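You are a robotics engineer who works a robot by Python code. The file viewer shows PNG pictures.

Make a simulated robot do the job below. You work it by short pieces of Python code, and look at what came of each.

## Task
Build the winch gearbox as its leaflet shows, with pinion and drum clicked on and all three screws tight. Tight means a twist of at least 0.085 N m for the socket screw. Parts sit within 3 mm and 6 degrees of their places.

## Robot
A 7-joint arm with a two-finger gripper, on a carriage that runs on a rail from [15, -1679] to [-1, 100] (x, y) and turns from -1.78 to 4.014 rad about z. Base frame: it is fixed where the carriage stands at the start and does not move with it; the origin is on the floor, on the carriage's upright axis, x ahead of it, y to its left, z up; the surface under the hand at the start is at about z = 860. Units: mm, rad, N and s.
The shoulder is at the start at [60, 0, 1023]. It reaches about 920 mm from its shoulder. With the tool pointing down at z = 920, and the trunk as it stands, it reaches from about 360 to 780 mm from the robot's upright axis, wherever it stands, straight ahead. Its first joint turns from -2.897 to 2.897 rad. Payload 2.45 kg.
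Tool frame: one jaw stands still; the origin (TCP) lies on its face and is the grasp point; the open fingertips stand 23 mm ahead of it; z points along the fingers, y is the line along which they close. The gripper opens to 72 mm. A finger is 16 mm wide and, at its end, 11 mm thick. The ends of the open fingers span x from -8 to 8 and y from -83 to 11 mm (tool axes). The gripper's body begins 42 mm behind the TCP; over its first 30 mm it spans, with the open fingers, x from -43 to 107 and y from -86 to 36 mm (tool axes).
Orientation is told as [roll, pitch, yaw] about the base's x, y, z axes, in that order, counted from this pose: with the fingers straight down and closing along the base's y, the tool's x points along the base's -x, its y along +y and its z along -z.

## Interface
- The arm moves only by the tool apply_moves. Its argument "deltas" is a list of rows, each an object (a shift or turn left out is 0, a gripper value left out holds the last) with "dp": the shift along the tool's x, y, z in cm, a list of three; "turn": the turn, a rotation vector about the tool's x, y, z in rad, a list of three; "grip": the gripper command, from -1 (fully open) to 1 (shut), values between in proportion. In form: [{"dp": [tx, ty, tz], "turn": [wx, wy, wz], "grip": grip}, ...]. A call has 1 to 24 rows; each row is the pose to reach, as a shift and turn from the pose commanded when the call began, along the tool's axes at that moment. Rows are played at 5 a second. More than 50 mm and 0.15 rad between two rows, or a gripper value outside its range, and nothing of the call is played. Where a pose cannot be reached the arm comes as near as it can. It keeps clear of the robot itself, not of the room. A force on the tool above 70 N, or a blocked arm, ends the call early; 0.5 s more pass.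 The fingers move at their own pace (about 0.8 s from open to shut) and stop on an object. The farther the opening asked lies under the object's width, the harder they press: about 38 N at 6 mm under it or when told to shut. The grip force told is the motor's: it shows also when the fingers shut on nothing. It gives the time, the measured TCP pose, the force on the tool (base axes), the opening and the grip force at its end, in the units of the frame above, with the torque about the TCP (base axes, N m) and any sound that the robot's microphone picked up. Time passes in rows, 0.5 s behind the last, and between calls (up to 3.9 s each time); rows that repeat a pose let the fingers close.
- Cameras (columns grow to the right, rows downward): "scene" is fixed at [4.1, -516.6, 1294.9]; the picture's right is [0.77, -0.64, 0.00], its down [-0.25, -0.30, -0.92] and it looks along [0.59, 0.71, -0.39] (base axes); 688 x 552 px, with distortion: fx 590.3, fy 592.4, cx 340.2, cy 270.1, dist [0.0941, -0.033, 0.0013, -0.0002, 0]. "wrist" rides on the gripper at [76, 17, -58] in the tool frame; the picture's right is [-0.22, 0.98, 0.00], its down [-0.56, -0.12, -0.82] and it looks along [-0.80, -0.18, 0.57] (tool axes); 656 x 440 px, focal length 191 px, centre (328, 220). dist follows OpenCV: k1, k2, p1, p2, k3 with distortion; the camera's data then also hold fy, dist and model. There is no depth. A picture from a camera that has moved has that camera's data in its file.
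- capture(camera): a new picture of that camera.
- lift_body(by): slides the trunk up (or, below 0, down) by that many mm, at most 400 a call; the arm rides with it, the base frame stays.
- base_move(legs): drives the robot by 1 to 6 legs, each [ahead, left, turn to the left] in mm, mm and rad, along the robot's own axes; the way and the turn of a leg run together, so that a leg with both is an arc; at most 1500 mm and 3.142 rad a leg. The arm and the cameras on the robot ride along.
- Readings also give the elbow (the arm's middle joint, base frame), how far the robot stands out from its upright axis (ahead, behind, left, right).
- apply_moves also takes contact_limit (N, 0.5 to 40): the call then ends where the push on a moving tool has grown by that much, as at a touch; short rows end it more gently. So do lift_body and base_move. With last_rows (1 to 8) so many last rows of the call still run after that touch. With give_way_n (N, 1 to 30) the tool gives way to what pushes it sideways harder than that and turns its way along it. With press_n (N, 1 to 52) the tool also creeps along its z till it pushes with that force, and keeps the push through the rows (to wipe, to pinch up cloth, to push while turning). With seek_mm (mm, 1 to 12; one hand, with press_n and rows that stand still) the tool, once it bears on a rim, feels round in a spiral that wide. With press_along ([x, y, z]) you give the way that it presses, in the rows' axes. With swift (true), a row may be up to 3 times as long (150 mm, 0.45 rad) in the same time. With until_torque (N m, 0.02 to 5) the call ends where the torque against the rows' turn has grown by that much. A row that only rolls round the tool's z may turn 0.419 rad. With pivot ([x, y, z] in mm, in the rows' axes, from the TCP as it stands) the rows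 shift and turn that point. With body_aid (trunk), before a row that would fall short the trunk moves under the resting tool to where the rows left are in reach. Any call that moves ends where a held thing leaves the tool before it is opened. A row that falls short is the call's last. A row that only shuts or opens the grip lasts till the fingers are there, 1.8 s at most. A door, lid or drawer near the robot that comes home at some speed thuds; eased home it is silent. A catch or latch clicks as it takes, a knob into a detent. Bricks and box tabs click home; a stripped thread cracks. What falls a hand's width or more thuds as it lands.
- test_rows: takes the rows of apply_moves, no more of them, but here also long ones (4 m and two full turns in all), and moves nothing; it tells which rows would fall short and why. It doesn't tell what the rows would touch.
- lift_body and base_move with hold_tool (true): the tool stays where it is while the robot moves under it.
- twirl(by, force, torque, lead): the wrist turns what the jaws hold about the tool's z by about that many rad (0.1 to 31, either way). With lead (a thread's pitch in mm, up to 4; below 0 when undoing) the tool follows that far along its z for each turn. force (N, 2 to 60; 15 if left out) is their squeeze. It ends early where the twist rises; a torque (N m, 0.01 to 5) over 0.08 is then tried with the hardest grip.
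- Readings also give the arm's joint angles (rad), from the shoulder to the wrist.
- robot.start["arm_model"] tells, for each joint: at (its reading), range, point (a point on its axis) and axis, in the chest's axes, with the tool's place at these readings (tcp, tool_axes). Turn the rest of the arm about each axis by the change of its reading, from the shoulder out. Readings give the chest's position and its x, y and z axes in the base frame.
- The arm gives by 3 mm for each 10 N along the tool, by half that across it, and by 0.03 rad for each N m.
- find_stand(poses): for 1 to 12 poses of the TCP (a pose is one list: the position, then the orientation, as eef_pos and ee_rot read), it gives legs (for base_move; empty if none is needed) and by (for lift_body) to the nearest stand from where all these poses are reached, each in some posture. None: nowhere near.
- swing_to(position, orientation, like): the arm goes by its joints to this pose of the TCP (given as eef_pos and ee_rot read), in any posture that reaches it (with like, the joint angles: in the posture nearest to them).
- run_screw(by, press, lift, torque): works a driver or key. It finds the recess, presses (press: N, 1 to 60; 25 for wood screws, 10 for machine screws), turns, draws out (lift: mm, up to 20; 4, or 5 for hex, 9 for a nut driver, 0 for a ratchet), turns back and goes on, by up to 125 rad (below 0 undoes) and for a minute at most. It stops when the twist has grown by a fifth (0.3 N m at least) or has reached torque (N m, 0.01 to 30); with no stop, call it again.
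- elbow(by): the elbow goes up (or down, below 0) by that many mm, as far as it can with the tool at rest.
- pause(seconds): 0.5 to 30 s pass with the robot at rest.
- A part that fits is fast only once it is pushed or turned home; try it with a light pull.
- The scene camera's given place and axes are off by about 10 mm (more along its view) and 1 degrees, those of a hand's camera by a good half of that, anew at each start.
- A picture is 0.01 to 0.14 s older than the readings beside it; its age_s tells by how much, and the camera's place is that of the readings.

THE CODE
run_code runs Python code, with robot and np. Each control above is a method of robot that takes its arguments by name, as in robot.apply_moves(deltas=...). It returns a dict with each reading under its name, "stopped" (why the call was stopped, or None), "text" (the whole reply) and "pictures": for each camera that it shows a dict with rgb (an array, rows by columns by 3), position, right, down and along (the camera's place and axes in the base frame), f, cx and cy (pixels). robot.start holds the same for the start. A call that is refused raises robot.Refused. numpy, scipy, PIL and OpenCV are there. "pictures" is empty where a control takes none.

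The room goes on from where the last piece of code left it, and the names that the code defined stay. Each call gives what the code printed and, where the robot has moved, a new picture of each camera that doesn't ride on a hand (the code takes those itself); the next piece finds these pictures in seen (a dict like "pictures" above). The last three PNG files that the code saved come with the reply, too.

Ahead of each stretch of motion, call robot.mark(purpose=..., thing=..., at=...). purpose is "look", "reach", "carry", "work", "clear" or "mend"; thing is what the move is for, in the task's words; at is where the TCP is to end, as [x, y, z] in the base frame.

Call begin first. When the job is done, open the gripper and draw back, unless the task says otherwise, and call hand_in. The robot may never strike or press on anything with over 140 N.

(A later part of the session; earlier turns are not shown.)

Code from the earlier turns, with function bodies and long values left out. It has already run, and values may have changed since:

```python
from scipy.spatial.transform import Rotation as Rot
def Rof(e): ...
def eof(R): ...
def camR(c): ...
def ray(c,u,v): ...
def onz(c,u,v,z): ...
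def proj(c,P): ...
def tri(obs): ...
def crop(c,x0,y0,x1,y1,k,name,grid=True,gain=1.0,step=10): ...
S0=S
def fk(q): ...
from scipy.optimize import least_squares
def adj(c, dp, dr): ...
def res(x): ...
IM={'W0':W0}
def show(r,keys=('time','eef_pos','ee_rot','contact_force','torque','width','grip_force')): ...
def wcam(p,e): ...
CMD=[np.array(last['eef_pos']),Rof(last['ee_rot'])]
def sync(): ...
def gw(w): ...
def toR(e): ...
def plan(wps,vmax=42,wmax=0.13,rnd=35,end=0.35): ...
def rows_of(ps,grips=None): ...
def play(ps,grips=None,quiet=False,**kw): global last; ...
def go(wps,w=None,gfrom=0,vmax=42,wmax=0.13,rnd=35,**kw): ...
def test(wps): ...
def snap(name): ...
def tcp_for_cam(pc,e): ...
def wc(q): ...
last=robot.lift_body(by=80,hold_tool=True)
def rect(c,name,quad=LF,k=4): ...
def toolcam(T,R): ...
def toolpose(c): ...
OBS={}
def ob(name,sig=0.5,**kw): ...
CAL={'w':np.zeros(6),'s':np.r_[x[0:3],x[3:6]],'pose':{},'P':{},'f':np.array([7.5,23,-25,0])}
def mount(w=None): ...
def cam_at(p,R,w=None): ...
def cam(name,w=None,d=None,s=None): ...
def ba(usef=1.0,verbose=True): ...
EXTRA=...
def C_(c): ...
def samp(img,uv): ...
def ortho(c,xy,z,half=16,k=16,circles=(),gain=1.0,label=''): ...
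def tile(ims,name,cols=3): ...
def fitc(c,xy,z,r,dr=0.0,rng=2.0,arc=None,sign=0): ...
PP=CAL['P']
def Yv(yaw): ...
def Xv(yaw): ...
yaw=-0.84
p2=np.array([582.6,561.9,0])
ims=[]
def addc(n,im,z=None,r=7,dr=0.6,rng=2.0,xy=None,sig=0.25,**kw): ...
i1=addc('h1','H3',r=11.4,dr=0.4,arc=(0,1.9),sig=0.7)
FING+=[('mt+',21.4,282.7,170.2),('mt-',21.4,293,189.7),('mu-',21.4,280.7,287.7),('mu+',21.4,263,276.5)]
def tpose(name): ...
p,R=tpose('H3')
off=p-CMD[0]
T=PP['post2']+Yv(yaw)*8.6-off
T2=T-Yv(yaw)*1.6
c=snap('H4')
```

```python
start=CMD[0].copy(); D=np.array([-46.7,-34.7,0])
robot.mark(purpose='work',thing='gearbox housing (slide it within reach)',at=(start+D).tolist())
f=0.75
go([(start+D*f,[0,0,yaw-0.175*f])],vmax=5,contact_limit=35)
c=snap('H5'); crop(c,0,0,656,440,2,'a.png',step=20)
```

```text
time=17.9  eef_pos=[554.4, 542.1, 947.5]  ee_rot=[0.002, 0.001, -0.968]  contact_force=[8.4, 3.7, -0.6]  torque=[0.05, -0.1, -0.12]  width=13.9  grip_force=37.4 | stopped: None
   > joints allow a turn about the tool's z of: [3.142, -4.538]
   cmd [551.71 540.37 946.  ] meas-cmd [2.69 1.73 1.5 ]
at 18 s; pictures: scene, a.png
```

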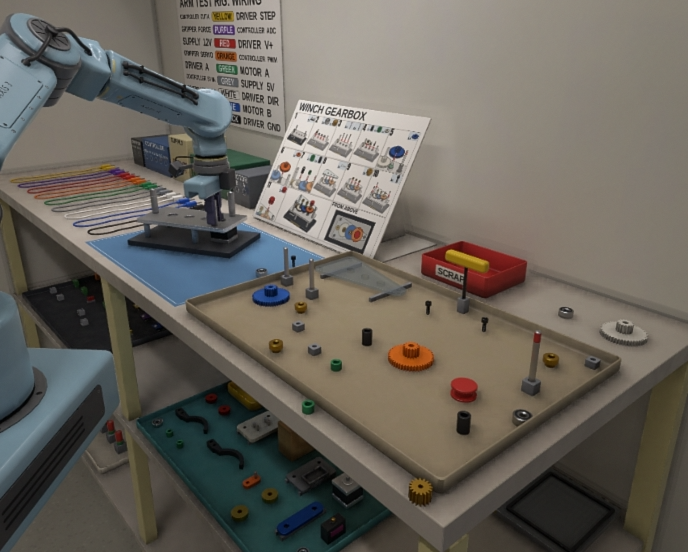

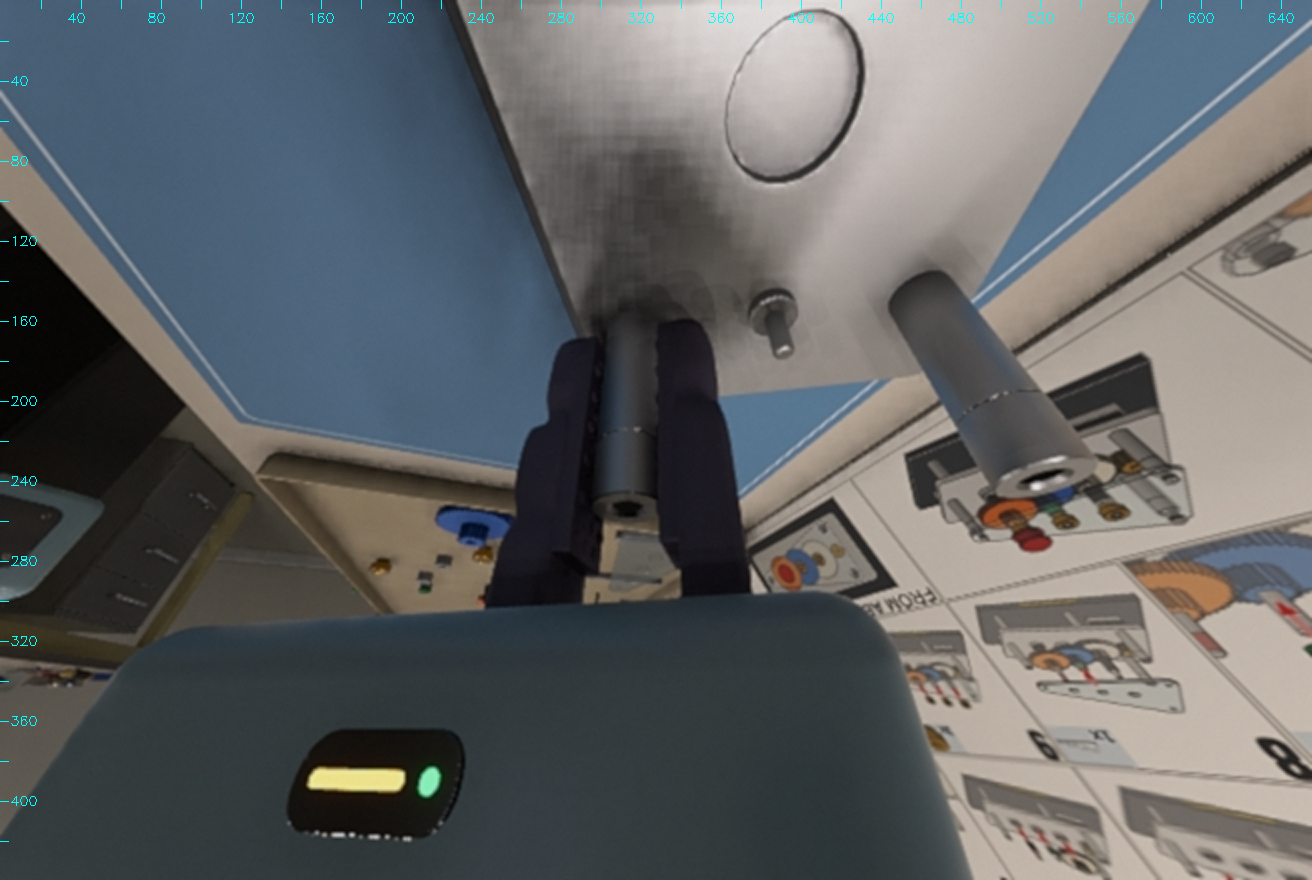

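```python
u0=PP['h3'][:2]-PP['h1'][:2]; a0=np.arctan2(u0[1],u0[0]); print('angle',a0)
def rot2(a): return np.array([[np.cos(a),-np.sin(a)],[np.sin(a),np.cos(a)]])
HL={n:rot2(-a0)@(PP[n][:2]-PP['h2'][:2]) for n in ('post1','post2','post3','mot','h1','h2','h3','cNR','cFR','cNL')}; print(HL)
HL['ctr']=(HL['cFR']+HL['cNL'])/2; ctr0=PP['h2'][:2]+rot2(a0)@HL['ctr']; print('ctr',ctr0,HL['ctr'])
H0=(PP['h2'][:2].copy(),a0)
for im,g in (('H4',(389,38)),('H5',(397,48))):
    c=cam(im); p,R=tpose(im); h=fitc(im,onz(c,*g,915.4),915.4,11.45,rng=3); mt=onz(c,*({'H4':(392,170.5),'H5':(391,175.5)}[im]),931.7)
    po=(p+R@np.array([0.5,-7,0]))[:2]; d=h[:2]-po; dl=HL['h1']-HL['post2']; a=np.arctan2(d[1],d[0])-np.arctan2(dl[1],dl[0])
    org=h[:2]-rot2(a)@HL['h1']; print(im,h,mt,po,np.linalg.norm(d),np.linalg.norm(dl),'ang',a,np.degrees(a-a0))
    for n in ('post1','post2','post3','mot','h3','ctr'):
        q=org+rot2(a)@HL[n]; print('  ',n,q,'reach %.0f'%np.linalg.norm(q-[41.5,141.5]),'moved %.0f'%np.linalg.norm(q-H0[0]-rot2(a0)@HL[n]))
```

```text
angle 2.3153130249086393
{'post1': array([83.29, -0.86]), 'post2': array([-81.77,  35.78]), 'post3': array([-82.09, -36.15]), 'mot': array([-80.11,  -0.22]), 'h1': array([-40.02,  -0.15]), 'h2': array([0., 0.]), 'h3': array([39.96, -0.15]), 'cNR': array([-129.56,   66.62]), 'cFR': array([-129.84,  -68.4 ]), 'cNL': array([108.58,  67.43])}
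ctr [559.91 639.23] [-10.63  -0.48]
H4 [580.2  617.32  11.45] [608.31 587.37 931.7 ] [582.04 561.63] 55.722812853575626 55.080551182283564 ang 2.3144548207540705 -0.04917147601738698
   post1 [497.24 708.56] reach 727 moved 1
   post2 [582.01 562.27] reach 685 moved 1
   post3 [635.17 610.73] reach 757 moved 1
   mot [607.38 587.87] reach 721 moved 1
   h3 [526.05 676.19] reach 722 moved 1
   ctr [560.54 639.18] reach 719 moved 1
H5 [557.64 592.93  11.45] [578.67 557.5  931.7 ] [547.88 538.  ] 55.79476250854522 55.080551182283564 ang 2.105613979903813 -12.014870246700447
   post1 [495.4  699.38] reach 719 moved 9
   post2 [548.  538.7] reach 644 moved 41
   post3 [610.05 575.08] reach 715 moved 43
   mot [578.12 558.47] reach 680 moved 41
   h3 [516.87 661.74] reach 705 moved 17
   ctr [542.94 618.39] reach 692 moved 27
at 18 s; pictures: none, as the robot has not moved
```

```python
T=CMD[0]+[-2.5,-22,0]
robot.mark(purpose='work',thing='gearbox housing (slide it within reach)',at=T.tolist())
go([(T,None)],vmax=5,contact_limit=30)
c=snap('H6'); crop(c,0,0,656,440,2,'a.png',step=20)
im='H6'; c=cam(im); p,R=tpose(im); h=fitc(im,onz(c,397,48,915.4),915.4,11.45,rng=4)
po=(p+R@np.array([0.5,-7,0]))[:2]; d=h[:2]-po; a=np.arctan2(d[1],d[0])-np.arctan2(dl[1],dl[0]); org=h[:2]-rot2(a)@HL['h1']; print(h,np.linalg.norm(d),a,np.degrees(a-a0))
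for n in ('post1','post2','post3','mot','h3','ctr'):
    q=org+rot2(a)@HL[n]; print('  ',n,q,'reach %.0f'%np.linalg.norm(q-[41.5,141.5]),'moved %.0f'%np.linalg.norm(q-H0[0]-rot2(a0)@HL[n]))
```

```text
time=19.6  eef_pos=[548.6, 525.7, 946.6]  ee_rot=[0.002, 0.002, -0.967]  contact_force=[-1.7, 13.2, -0.7]  torque=[-0.64, 0.21, -0.07]  width=13.9  grip_force=37.5 | stopped: None
   > joints allow a turn about the tool's z of: [3.142, -4.712]
   cmd [549.21 518.37 946.  ] meas-cmd [-0.61  7.33  0.6 ]
[552.99 575.63  11.45] 55.94710519238511 2.066306105175988 -14.267045570233785
   post1 [494.98 684.44] reach 707 moved 24
   post2 [541.23 521.82] reach 628 moved 57
   post3 [604.65 555.73] reach 699 moved 63
   mot [572.1  540.39] reach 664 moved 59
   h3 [514.95 645.99] reach 692 moved 32
   ctr [539.3  601.64] reach 678 moved 43
at 20 s; pictures: scene, a.png
```

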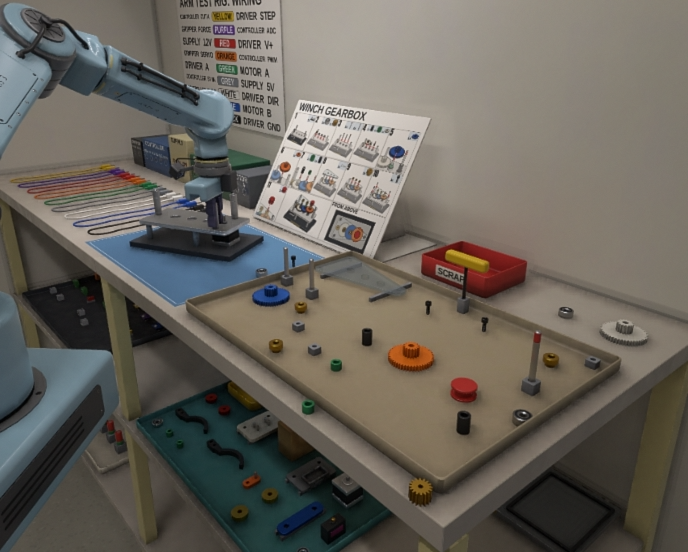

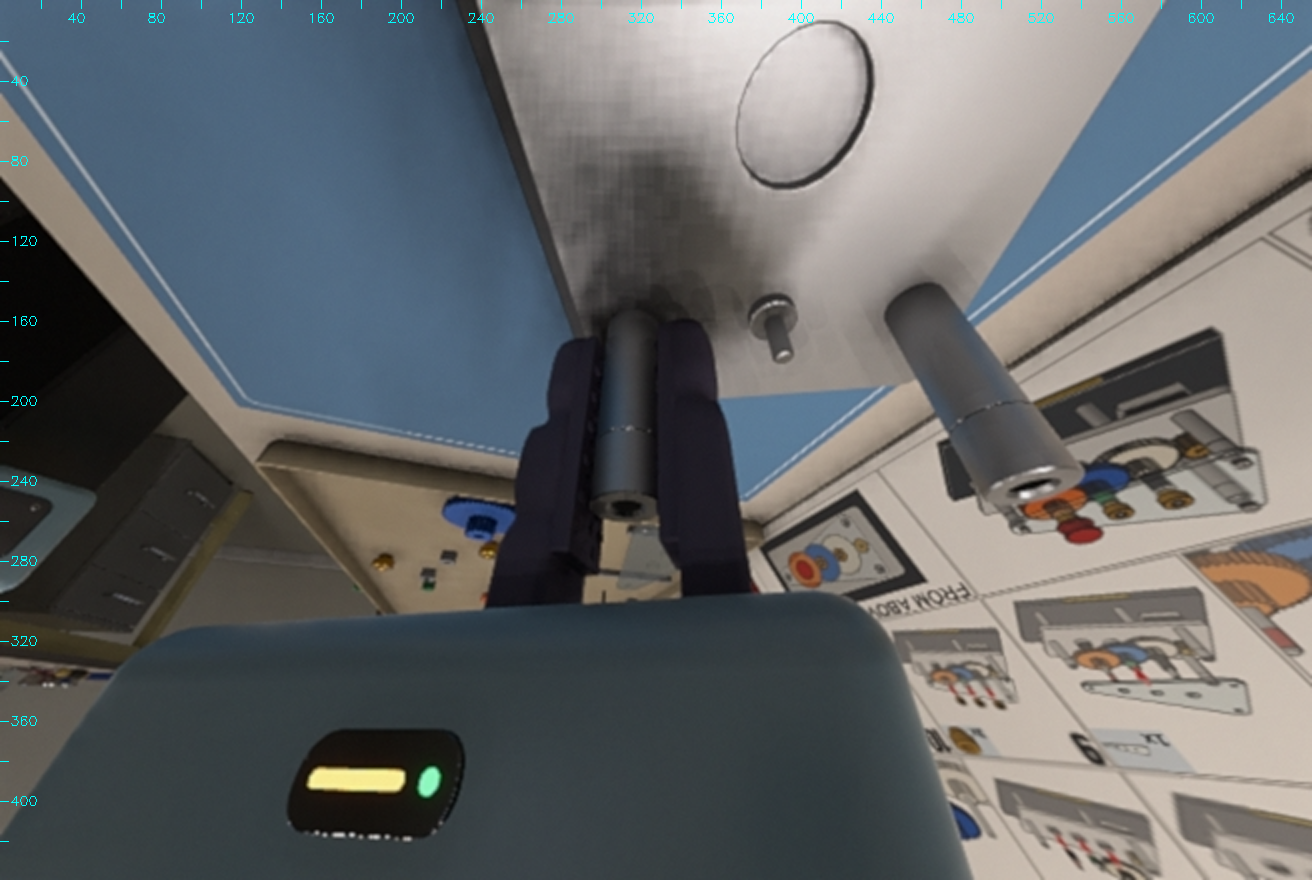

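```python
T=CMD[0]+[0.5,-4,0]; R=CMD[1].copy()
back=np.array([549.0,522.0,946.3]); yv=R[:,1]
robot.mark(purpose='clear',thing='gearbox housing',at=[550,523,1005])
ps=[(T,R),(T,R),(T,R),(back,R),(back,R),(back+yv*1.5,R),(back+yv*2.5,R)]+[(back+yv*3+[0,0,h],R) for h in (8,28,50,62)]
play(ps,[1,1,1,1,gw(24),gw(24),gw(24),gw(24),gw(24),gw(24),gw(32)])
c=snap('H7'); crop(c,0,0,656,440,2,'a.png',step=20); print(last['joint angles'],last['chest position'])
```

```text
time=22.6  eef_pos=[550.9, 523.9, 1007.8]  ee_rot=[0.001, 0.004, -0.976]  contact_force=[0.2, -0.7, -1.1]  torque=[0.03, -0.02, 0.03]  width=31.5  grip_force=0.0 | stopped: None
   > joints allow a turn about the tool's z of: [3.142, -4.538]
   cmd [ 551.48  523.69 1008.3 ] meas-cmd [-0.58  0.21 -0.5 ]
[-0.271, 1.07, -0.908, 1.222, 0.414, 1.447, 0.716] [-0.4, 98.2, 1102.4]
at 23 s; pictures: scene, a.png
```

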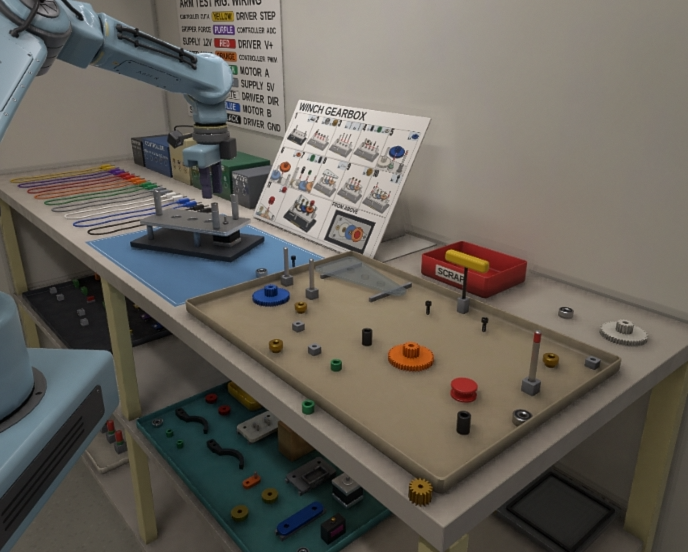

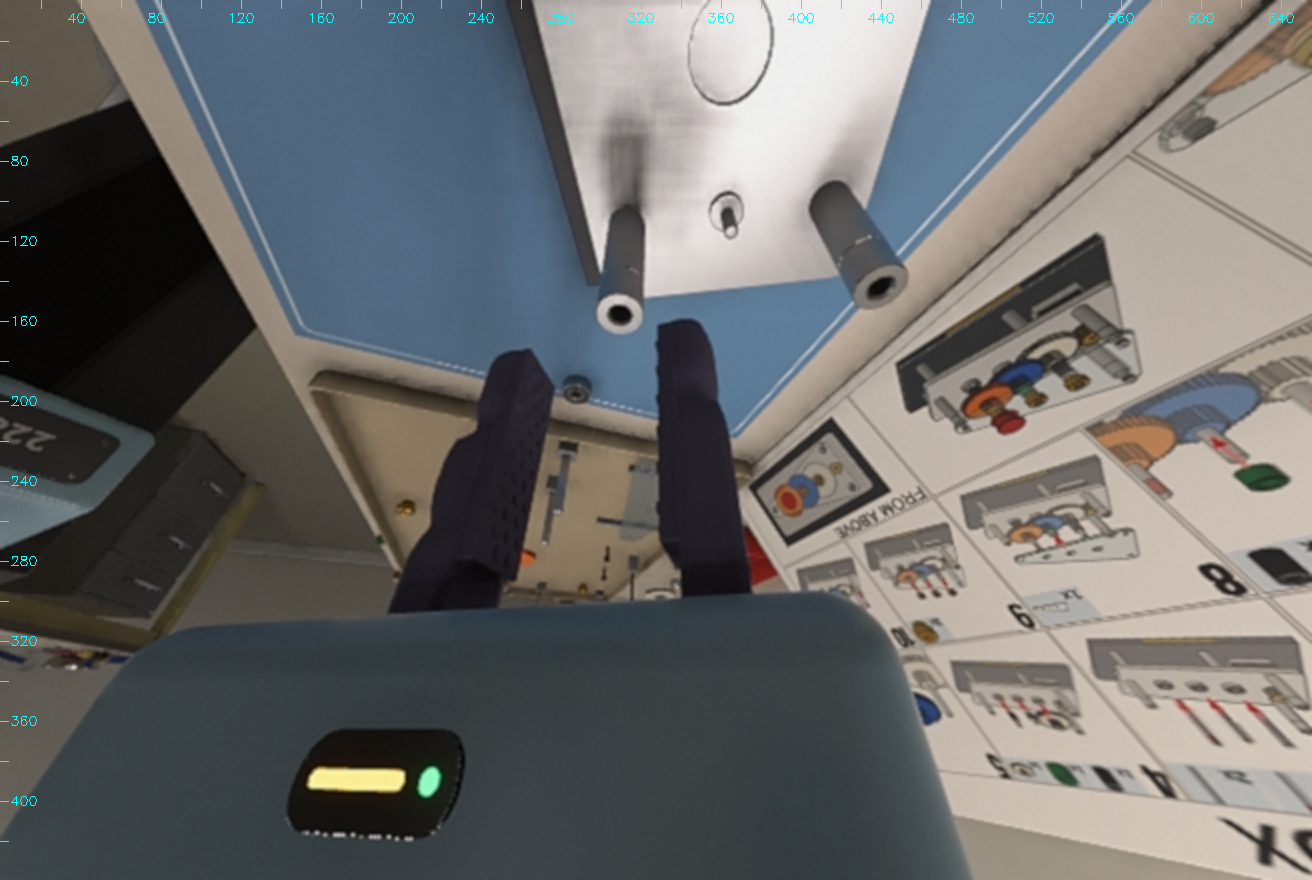

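```python
LOC={'h1':(-40,0),'h2':(0,0),'h3':(40,0),'mot':(-80,0),'post1':(83.3,-0.3),'post2':(-82,36),'post3':(-82,-36)}
ZL={'h1':915.4,'h2':915.4,'h3':915.4,'mot':931.7,'post1':967.2,'post2':967.2,'post3':967.2}
RL={'h1':11.45,'h2':11.45,'h3':11.45,'mot':2.5,'post1':7,'post2':7,'post3':7}
HP={'o':org+np.array([0.3,-3.5]),'a':a}
def hw(n,hp=None):
    hp=hp or HP; l=LOC[n] if isinstance(n,str) else n; return hp['o']+rot2(hp['a'])@np.array(l,float)
def hpose(im,feats,rng=2.5,keep=True,out='h.png'):
    """housing pose in this picture's frame; dz: how much higher things are than listed"""
    c=cam(im); ob_=[];ims=[]
    for f in feats:
        n,z,r,kw=(f,ZL[f],RL[f],{}) if isinstance(f,str) else (f[0],f[1],f[2],f[3] if len(f)>3 else {})
        v=fitc(c,hw(n),z,r,rng=rng,**kw); ob_.append((n,z,v)); ims.append(ortho(c,v,z,14,12,[v],label=n))
    o=np.array(c['position'])
    def res(x):
        hp={'o':x[:2],'a':x[2]}
        return np.r_[np.concatenate([(hw(n,hp)-(o[:2]+(v[:2]-o[:2])*(z+x[3]-o[2])/(z-o[2])))/0.2 for n,z,v in ob_]),x[3]/0.6,(x[2]-HP['a'])/0.02]
    s=least_squares(res,np.r_[HP['o'],HP['a'],0]); x=s.x
    print('housing',x[:2],'a %.4f'%x[2],'dz %.2f'%x[3],'change',x[:2]-HP['o'],'%.4f'%(x[2]-HP['a']),'res',s.fun[:-2]*0.2)
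    if out: tile(ims,out,4)
    hp={'o':x[:2],'a':x[2],'dz':x[3]}
    if keep: HP.update(hp)
    return hp
hpose('H7',['post2','post3','mot',('h1',915.4,11.45,{'arc':(0,2.0)})],rng=4)
for n in LOC: print(n,hw(n),np.linalg.norm(hw(n)-[41.5,141.5]))
print('ctr moved',np.linalg.norm(hw(HL['ctr'])-ctr0))
yaw=-1.07; b=np.array([549.1,370,0]); T=b+Yv(yaw)*12.5; T[2]=918
robot.mark(purpose='reach',thing='bearing',at=[T[0],T[1],889])
go([([T[0]-3,T[1]+25,990],[0,0,yaw]),(T,None)],w=31)
c=snap('B1a'); crop(c,0,0,656,440,2,'a.png',step=20)
v=fitc('B1a',b,869.5,11,dr=0.8,rng=3); print(v); tile([ortho('B1a',v,869.5,20,20,[v,(v[0],v[1],11,862.5)])],'b.png')
```

```text
housing [532.89 608.3 ] a 2.0592 dz 1.07 change [-1.23  1.03] -0.0071 res [-0.94  0.77 -0.76  0.69  2.52 -2.6  -0.82  1.13]
h1 [551.66 572.97] 668.1558422737679
h2 [532.89 608.3 ] 677.762673542948
h3 [514.12 643.62] 689.5594635211681
mot [570.43 537.65] 660.8344856929393
post1 [494.07 682.  ] 704.9480519747323
post2 [539.58 518.99] 624.9652921254514
post3 [603.16 552.78] 696.1392227078582
ctr moved 45.54690634010048
time=24.5  eef_pos=[561.2, 376.5, 917.6]  ee_rot=[0.003, -0.003, -1.069]  contact_force=[-0.2, -0.8, -0.2]  torque=[0.03, -0.02, 0.02]  width=30.6  grip_force=0.0 | stopped: None
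   > joints allow a turn about the tool's z of: [3.491, -4.887]
   cmd [560.07 376.   918.  ] meas-cmd [ 1.13  0.5  -0.4 ]
[548.79 369.2   10.17]
at 24 s; pictures: scene, h.png, a.png, b.png
```

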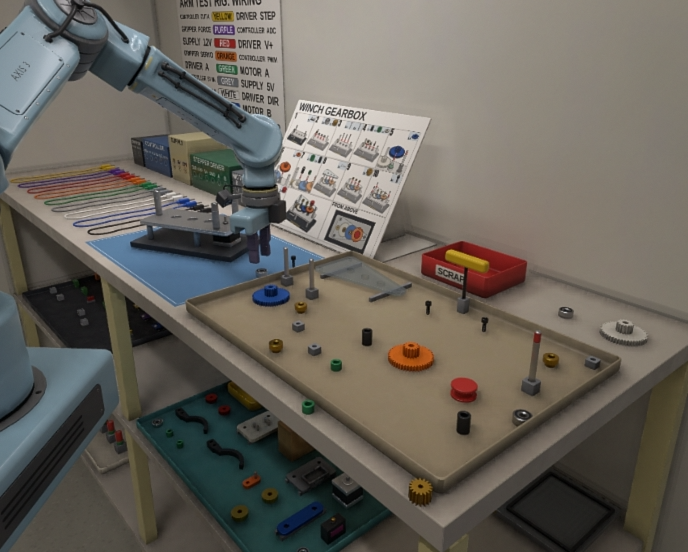

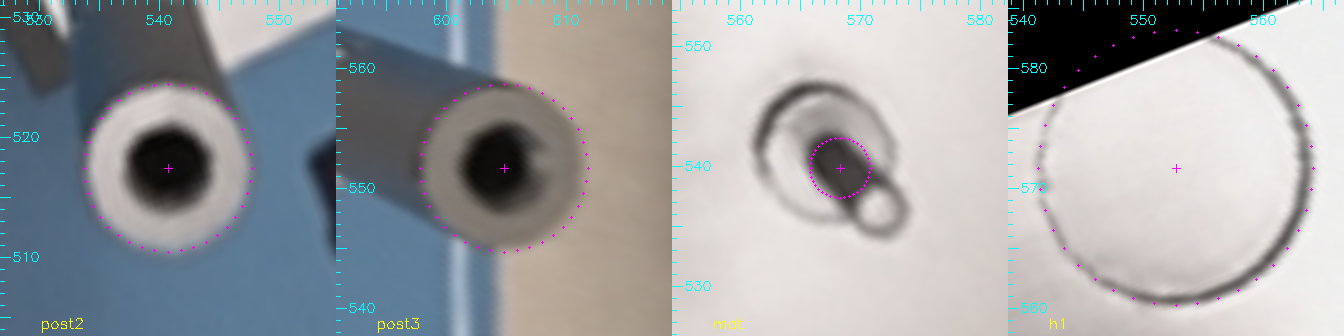

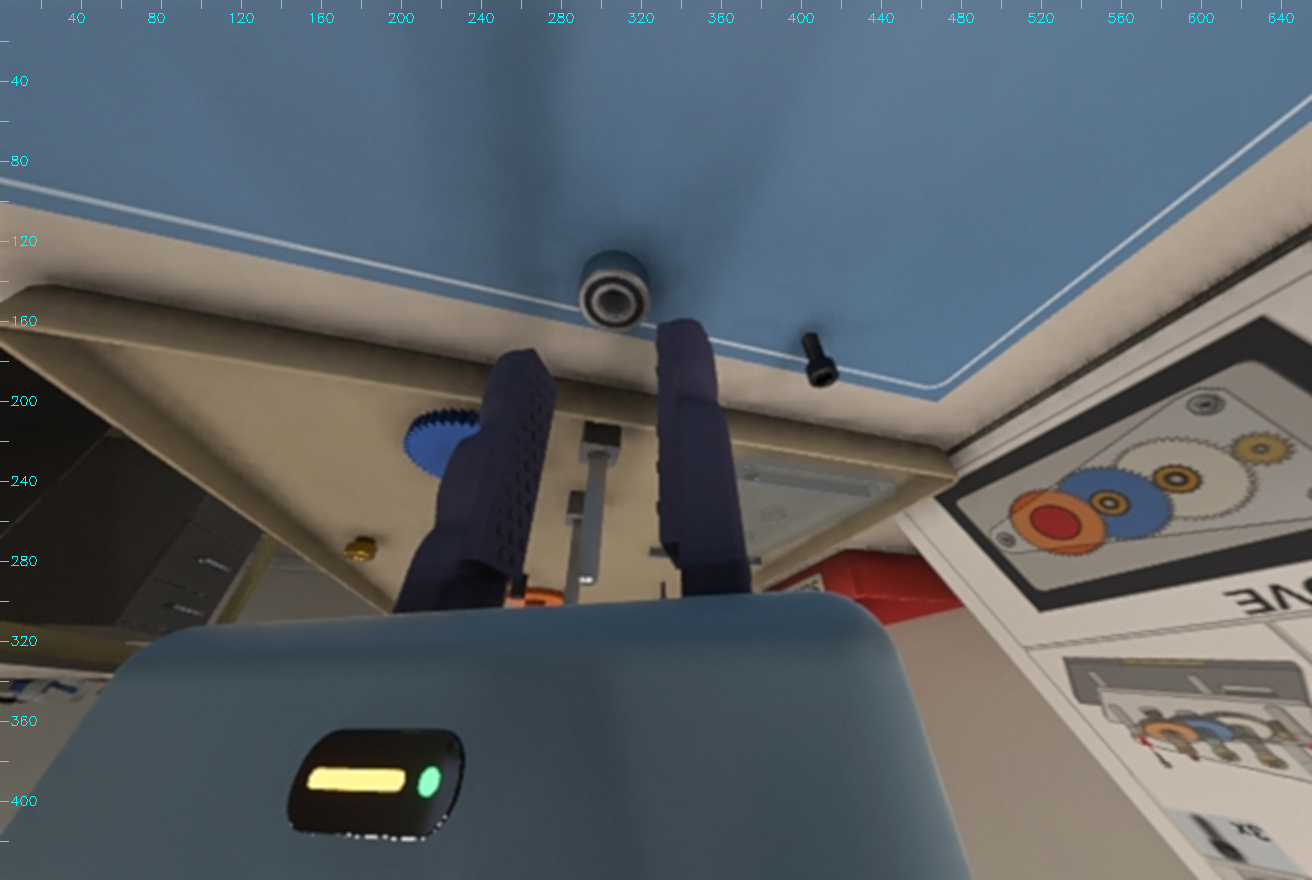

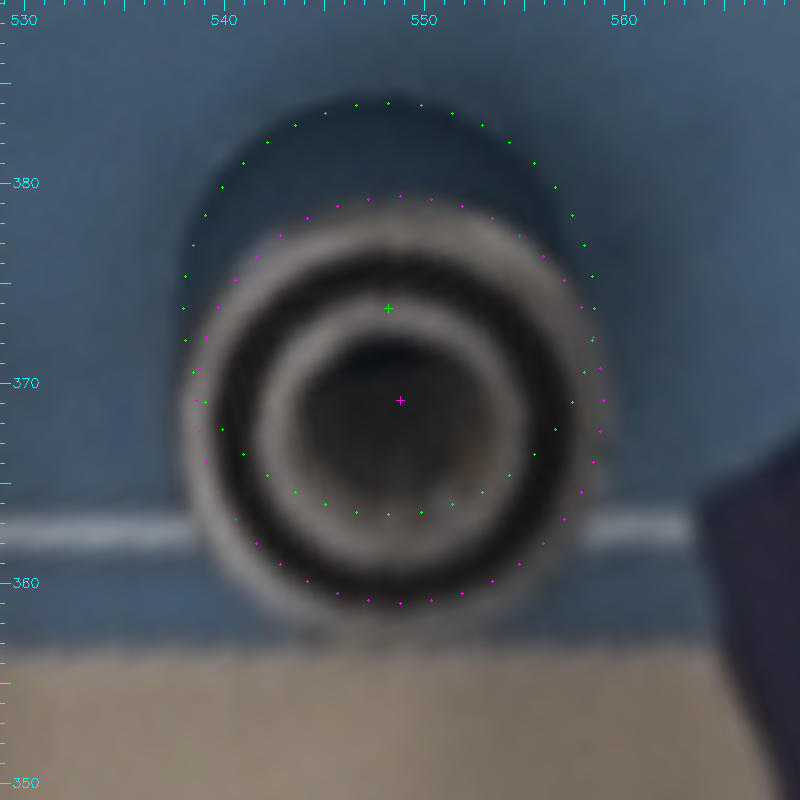

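```python
hpose('H7',['post2','post3',('h1',915.4,11.45,{'arc':(0,2.0)})],rng=2.5,out=None)
v=fitc('B1a',(548.5,367.8),869.5,8.9,dr=0.4,rng=1,sign=1); print(v)
v2=fitc('B1a',(548.5,367.8),869.5,10.9,dr=0.4,rng=0.8); print(v2)
uv=proj(cam('B1a'),np.r_[v[:2],869.5])[0]; OBS[('b1','B1a')]=(*uv,0.25)
a1=crop(IM['H7'],270,175,310,215,10,None); a2=crop(IM['H4'],210,215,250,255,10,None); a3=crop(IM['H3'],220,182,260,222,10,None)
a4=crop(IM['B1a'],390,160,430,200,10,None,gain=1.6); a5=crop(IM['B1a'],275,265,315,305,10,None); a6=crop(IM['W1'],277,105,317,145,10,None)
a7=crop(S0,241,252,281,292,10,None); a8=crop(IM['W1'],262,132,302,172,10,None);a9=crop(IM['H7'],255,240,295,280,10,None)
tile([a1,a2,a3,a4,a5,a6,a7,a8,a9],'a.png')
```

```text
housing [533.73 607.13] a 2.0625 dz 0.59 change [ 0.84 -1.16] 0.0033 res [ 0.1  -0.02 -0.14 -0.06  0.03  0.08]
[548.42 367.63   8.95]
[548.85 369.16  10.19]
at 24 s; pictures: a.png
```

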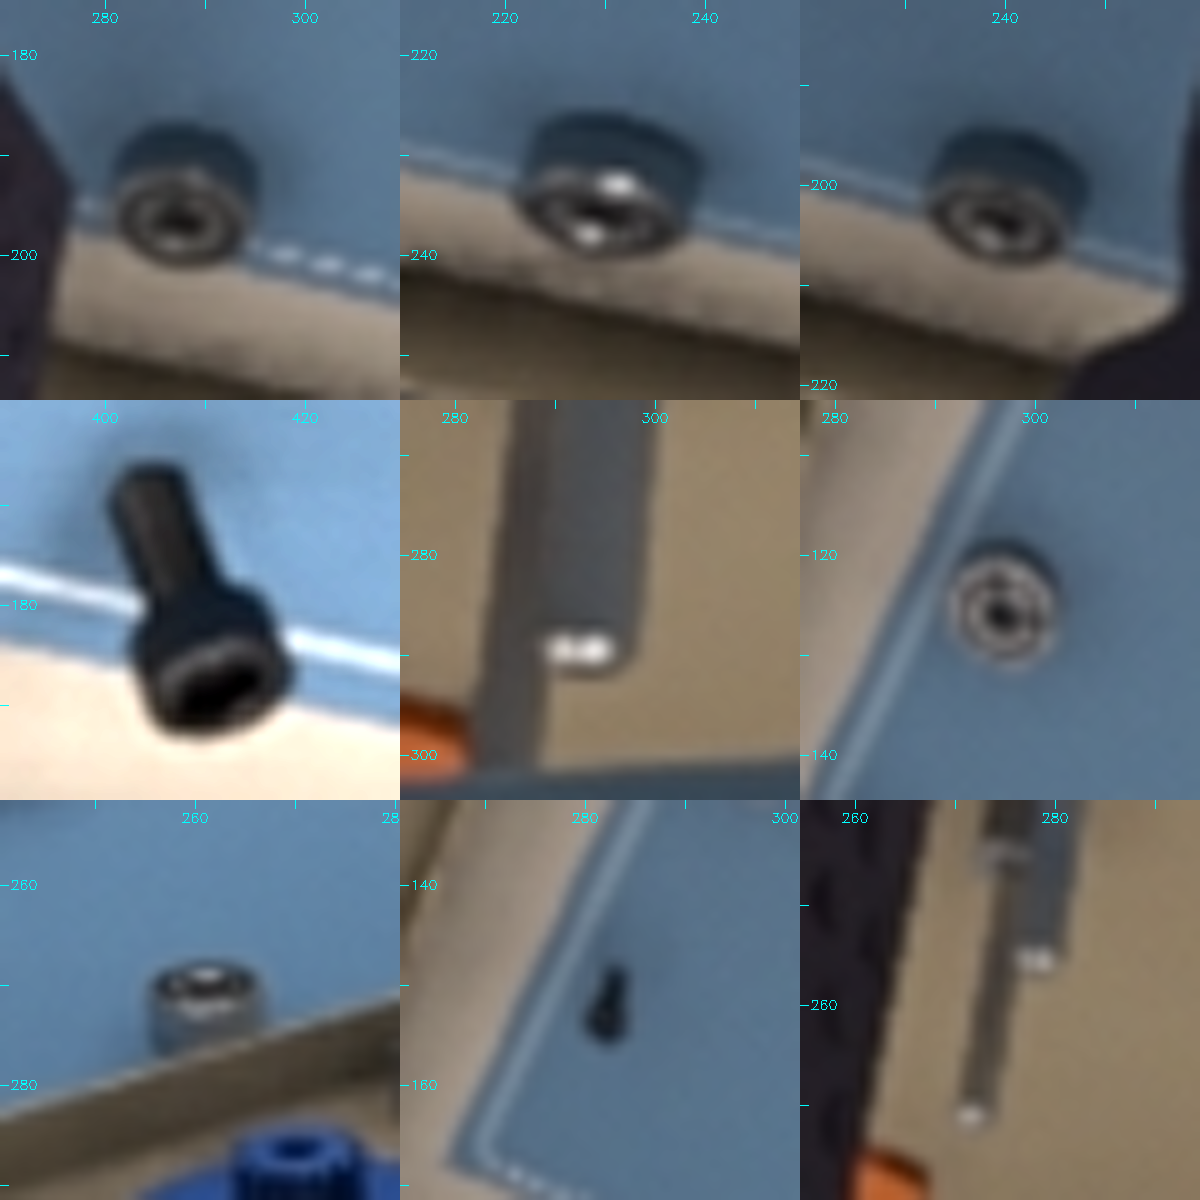

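```python
ob('b1',0.35,H7=(287.5,196.4),H4=(229.2,236),H3=(239.2,203.8),W1=(296.5,125.9),S=(261,270.2))
ob('sc3',0.4,B1a=(411,188.2),W1=(282.2,153.6)); ob('s1',0.4,B1a=(293,289.8),H7=(278,255.5)); ob('s2',0.4,H7=(271.8,271))
ba()
for n in ('b1','sc3','s1','s2','post2','h2','sc1','b3','b2'): print(n,PP[n],CAL['sd'][n])
z=PP['b1'][2]
v=fitc('B1a',PP['b1'],z,8.9,dr=0.4,rng=1,sign=1); print(v)
tile([ortho('B1a',v,z,20,20,[v,(v[0],v[1],11),(v[0],v[1],11,z-9)],gain=1.5)],'b.png')
```

```text
cost 50.25009327805277 n 153
w [-1.41  2.74 11.18] [1.79 5.15 3.56] sd [0.13 0.32 0.34] [1.58 1.3  1.08] T [ 65.94  13.38 -53.83]
s [-1.14  7.29 18.34] [14.23 -2.65 -2.38] f [  7.42  22.98 -31.79   1.14]
B1a rms 0.03 [-0.31  0.16 -0.38  0.07  0.05 -0.07] []
H1 rms 0.27 [ 0.41 -0.29  0.73 -0.03 -0.09  0.28] []
H2 rms 0.21 [ 0.03  0.33  0.03 -0.05 -0.18  0.01] []
H3 rms 0.14 [-0.66 -0.11 -0.65 -0.16  0.13  0.1 ] []
H4 rms 0.11 [ 0.1   0.15 -0.32  0.34 -0.09  0.07] []
H7 rms 0.21 [ 0.59 -0.22  0.11 -0.1  -0.2   0.49] []
LA rms 0.22 [-0.37  0.14 -0.12  0.11  0.18 -0.04] []
W0 rms 0.38 [-0.08  0.35  0.22  0.24  0.3  -0.15] []
W1 rms 0.66 [ 0.18 -0.49  0.42 -0.36 -0.55 -0.82] [('rTR', [0.2, 2.9])]
S rms 0.37  []
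F rms 0.39  []
[[-0.16 -0.34  0.28  0.02  0.31 -0.38  0.54  0.73 -0.09 -0.28]
 [ 0.01 -0.76  0.74 -0.05 -0.   -0.44 -0.02  0.43  0.4  -0.22]]
b1 [547.97 369.3  871.07] [0.37 0.58 0.68]
sc3 [618.69 368.17 881.72] [0.52 0.56 0.71]
s1 [555.23 299.27 933.29] [0.41 0.71 0.57]
s2 [555.53 226.45 933.19] [0.53 0.71 0.61]
post2 [581.2  562.39 968.17] [0.45 0.41 0.63]
h2 [552.   646.68 916.64] [0.58 0.53 0.89]
sc1 [655.96  55.43 888.19] [1.85 1.41 1.69]
b3 [ 534.14 -199.48  875.6 ] [1.27 0.98 1.75]
b2 [823.03 -80.17 874.08] [3.78 1.65 2.51]
[547.97 369.28   8.79]
at 24 s; pictures: b.png
```

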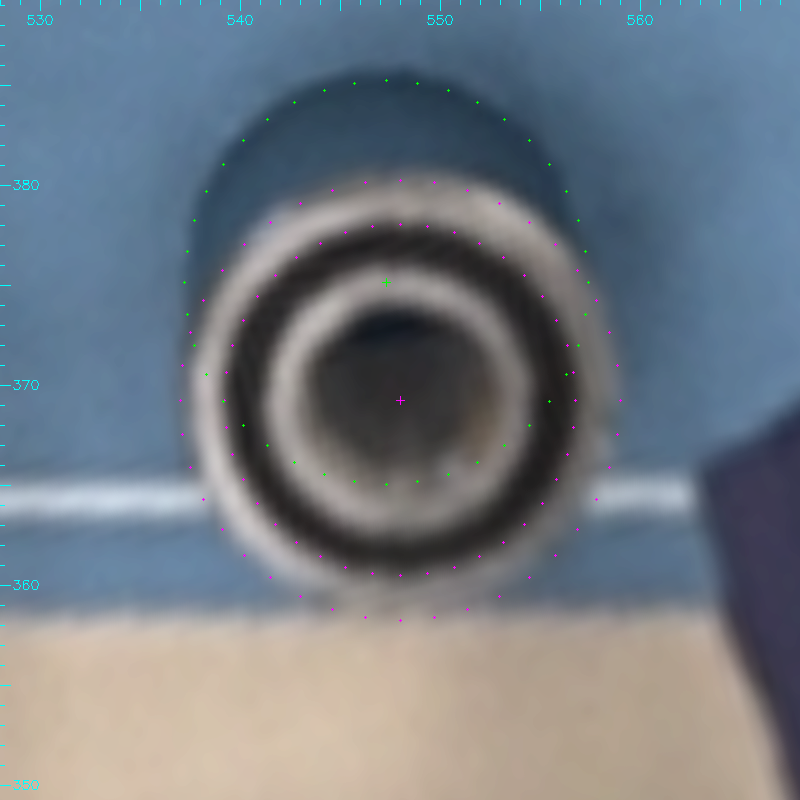

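```python
for n in ('h1','h2','h3'): ZL[n]=916.4
for n in ('post1','post2','post3'): ZL[n]=968.1
ZL['mot']=932.6
hpose('H7',['post2','post3',('h1',916.4,11.45,{'arc':(0,2.0)})],rng=2.0,out=None)
def offs(im): return tpose(im)[0]-IM[im]['cmd'][0]
def grab(im,ctr,r,ztip,clear=0.9,vmax=22,g=1.0,dx=0.0,R=None):
    """from the hover of picture im: straight down, fixed jaw just clear of the part, then shut"""
    R=CMD[1].copy() if R is None else R; o=offs(im)
    T=np.array([ctr[0],ctr[1],ztip])+R[:,1]*(r+clear)-R[:,2]*23+R[:,0]*dx-o
    mid=T.copy(); mid[2]=CMD[0][2]-0.4*(CMD[0][2]-T[2])
    ps=plan([(mid,R),(T,R)],vmax=vmax,rnd=8); n=len(ps)
    T2=T-R[:,1]*clear*0.8
    ps+=[(T,R),(T2,R),(T2,R),(T2,R)]
    return play(ps,[None]*(n+1)+[g,g,g])
grab('B1a',v,11,866.2)
c=snap('B1b')
assert 19<last['width']<23
t=np.r_[hw('h3'),0]+Yv(yaw)*11; t[2]=976
robot.mark(purpose='carry',thing='bearing',at=[t[0],t[1],942])
p=CMD[0]
go([([p[0],p[1]+10,960],None),([p[0]-8,p[1]+80,1015],None),([t[0],t[1],1015],None),(t,None)])
c=snap('B1c'); crop(c,0,0,656,440,2,'a.png',step=20)
```

```text
housing [534.13 607.14] a 2.0637 dz 0.13 change [0.39 0.01] 0.0012 res [ 0.03 -0.06 -0.09 -0.02  0.06  0.08]
time=26.6  eef_pos=[557.3, 374.6, 890.1]  ee_rot=[0.001, 0.003, -1.07]  contact_force=[-0.4, -0.4, 0.2]  torque=[0.02, -0.01, -0.02]  width=20.5  grip_force=38.0 | stopped: None
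   > mean force: [0.43, 0.33, 0.58]
   > joints allow a turn about the tool's z of: [3.491, -4.887]
   cmd [557.85 374.87 890.27] meas-cmd [-0.55 -0.27 -0.17]
time=29.2  eef_pos=[523.3, 647.4, 975.5]  ee_rot=[0.001, 0.003, -1.07]  contact_force=[-0.2, -0.1, -0.2]  torque=[-0.01, -0.01, -0.03]  width=20.5  grip_force=38.1 | stopped: None
   > joints allow a turn about the tool's z of: [2.269, -4.538]
   cmd [524.85 647.66 976.  ] meas-cmd [-1.55 -0.26 -0.5 ]
at 29 s; pictures: scene, a.png
```

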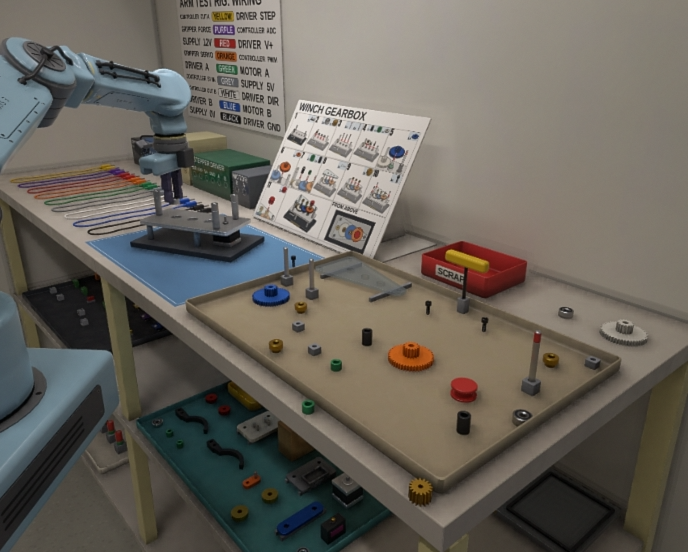

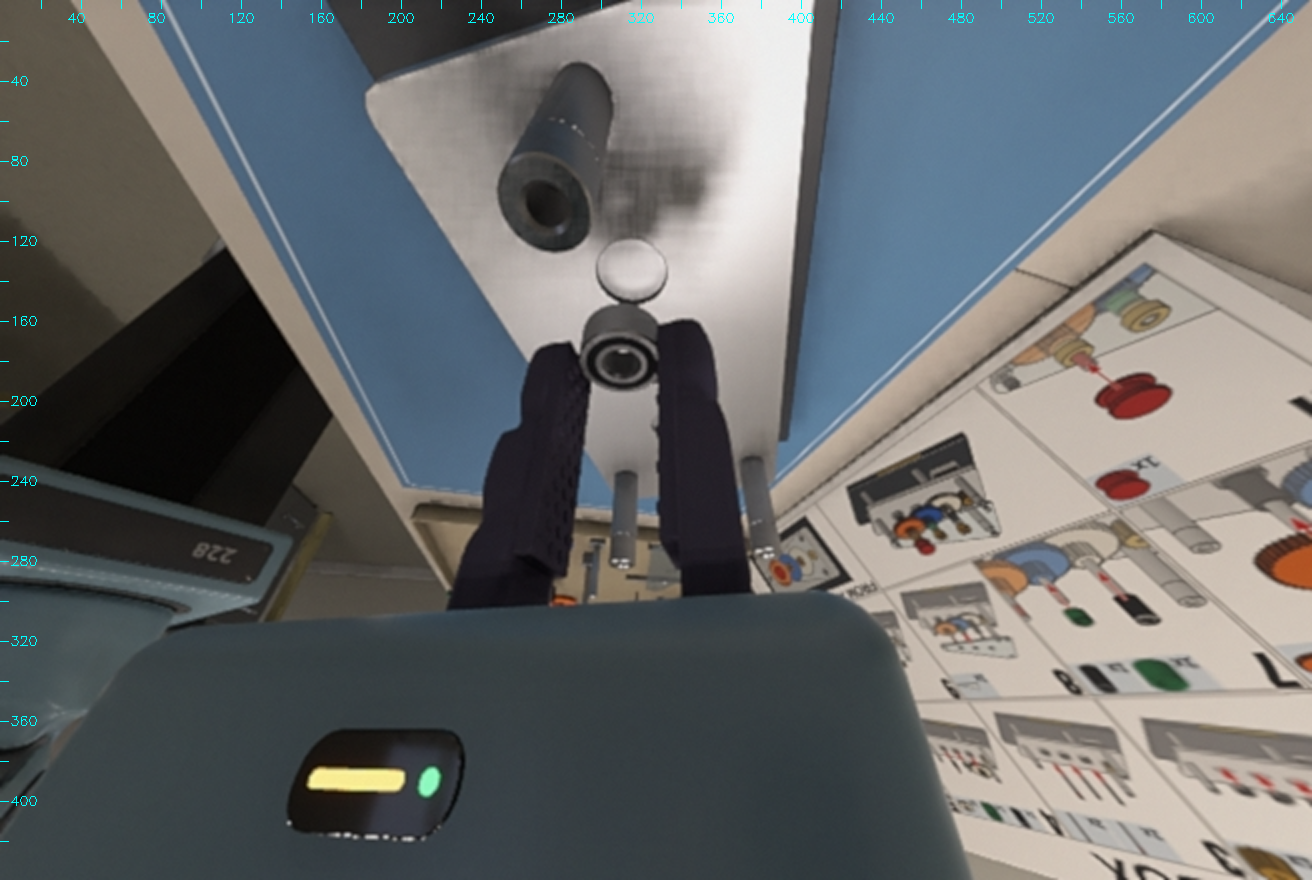

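```python
def held(im,guess_tool,r,dr=0.4,rng=1.5,**kw):
    p,R=tpose(im); g=p+R@np.array(guess_tool,float); v=fitc(im,g,g[2],r,dr=dr,rng=rng,**kw); P=np.r_[v[:2],g[2]]
    print('held',im,'tool',R.T@(P-p),'r %.2f'%v[2]); return R.T@(P-p),v,g[2]
for im in ('B1b','B1c'):
    ht,v,z=held(im,(0,-10.6,18.9),8.8,sign=1); print(tpose(im)[0],offs(im))
i1=ortho('B1c',v,z,16,16,[v,(v[0],v[1],11),(v[0],v[1],11,z-10)],gain=1.2)
hp=hpose('B1c',['h3','post1'],out='h.png')
v3=fitc('B1c',hw('h3'),916.4,11.45,dr=0.4,rng=1); v4=fitc('B1c',hw('post1'),968.1,7,dr=0.4,rng=1); print(v3,v4)
tile([i1,ortho('B1c',v3,916.4,16,16,[v3])],'a.png')
```

```text
held B1b tool [  0.15 -10.2   18.9 ] r 9.03
[556.81 374.73 889.93] [-1.04 -0.14 -0.34]
held B1c tool [  0.15 -10.2   18.9 ] r 8.84
[522.92 647.2  975.3 ] [-1.93 -0.47 -0.7 ]
housing [534.29 608.4 ] a 2.0698 dz -0.48 change [0.17 1.26] 0.0061 res [ 0.11 -0.24 -0.11  0.24]
[514.82 643.64  11.05] [494.67 681.32   6.63]
at 29 s; pictures: h.png, a.png
```

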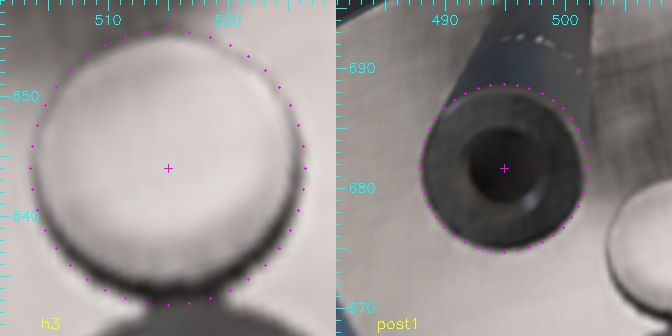

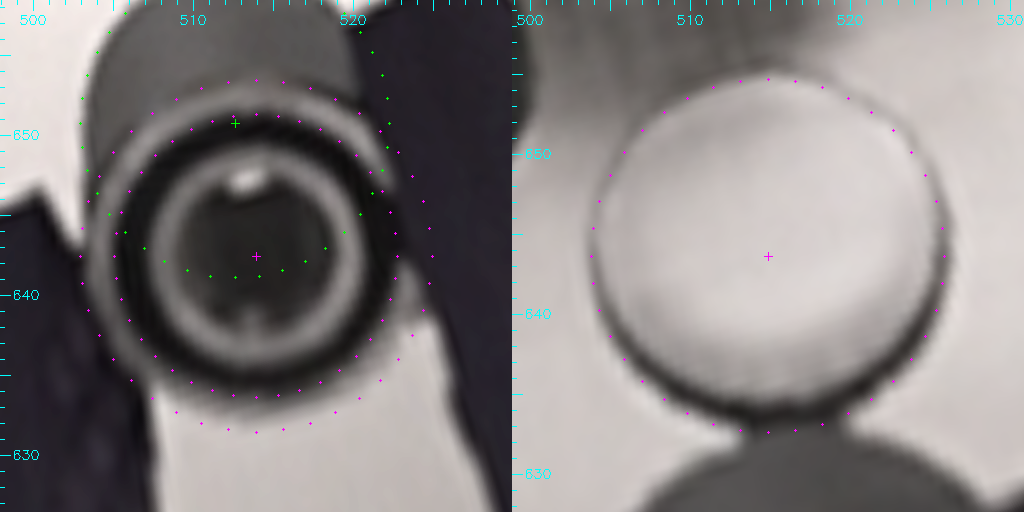

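```python
def lower(im,tgt,ht,z_first,z_end,limit=3.0,R=None,fast=5.0,slow=1.5,**kw):
    """held point ht (tool axes) over tgt; z_first, z_end: true TCP heights of first possible touch and of the aim's end"""
    p,Rm=tpose(im); o=offs(im); R=CMD[1].copy() if R is None else R
    d=(Rm@CMD[1].T@R)@np.array(ht); xy=np.array(tgt[:2])-d[:2]-o[:2]
    z0=CMD[0][2]; za=z_first+2.0-o[2]; zb=z_end-o[2]
    n=max(2,int(np.ceil((z0-za)/fast))); zs=list(np.linspace(z0,za,n+1)[1:]); m_=max(1,int(np.ceil((za-zb)/slow))); zs+=list(np.linspace(za,zb,m_+1)[1:])
    p0=CMD[0][:2].copy()
    ps=[(np.r_[p0+(xy-p0)*min(1,(i+1)/max(1,n//2)),z],R) for i,z in enumerate(zs)]
    print('aim xy',xy,'shift',xy-p0)
    return play(ps,contact_limit=limit,**kw)
robot.mark(purpose='carry',thing='bearing',at=[524.7,648.4,943])
lower('B1c',hw('h3'),(0.3,-10.2,28.9),945,941.3)
c=snap('B1d'); crop(c,250,120,380,230,8,'a.png'); print(tpose('B1d')[0])
```

```text
aim xy [526.2  648.56] shift [1.36 0.9 ]
time=31.5  eef_pos=[528.4, 649.1, 947.1]  ee_rot=[0.001, 0.003, -1.07]  contact_force=[-0.4, 0.4, 0.8]  torque=[0.01, 0.02, 0.02]  width=20.5  grip_force=37.6 | stopped: stopped in row 9: the force on the tool changed by as much as was asked; the commanded pose now lies on the row's line, as far along as the tool got
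   > joints allow a turn about the tool's z of: [2.094, -4.538]
   > stopped in row 9: the force on the tool changed by as much as was asked; the commanded pose now lies on the row's line, as far along as the tool got
   cmd [528.4 649.1 947.1] meas-cmd [0. 0. 0.]
[527.48 648.47 946.84]
at 31 s; pictures: scene, a.png
```

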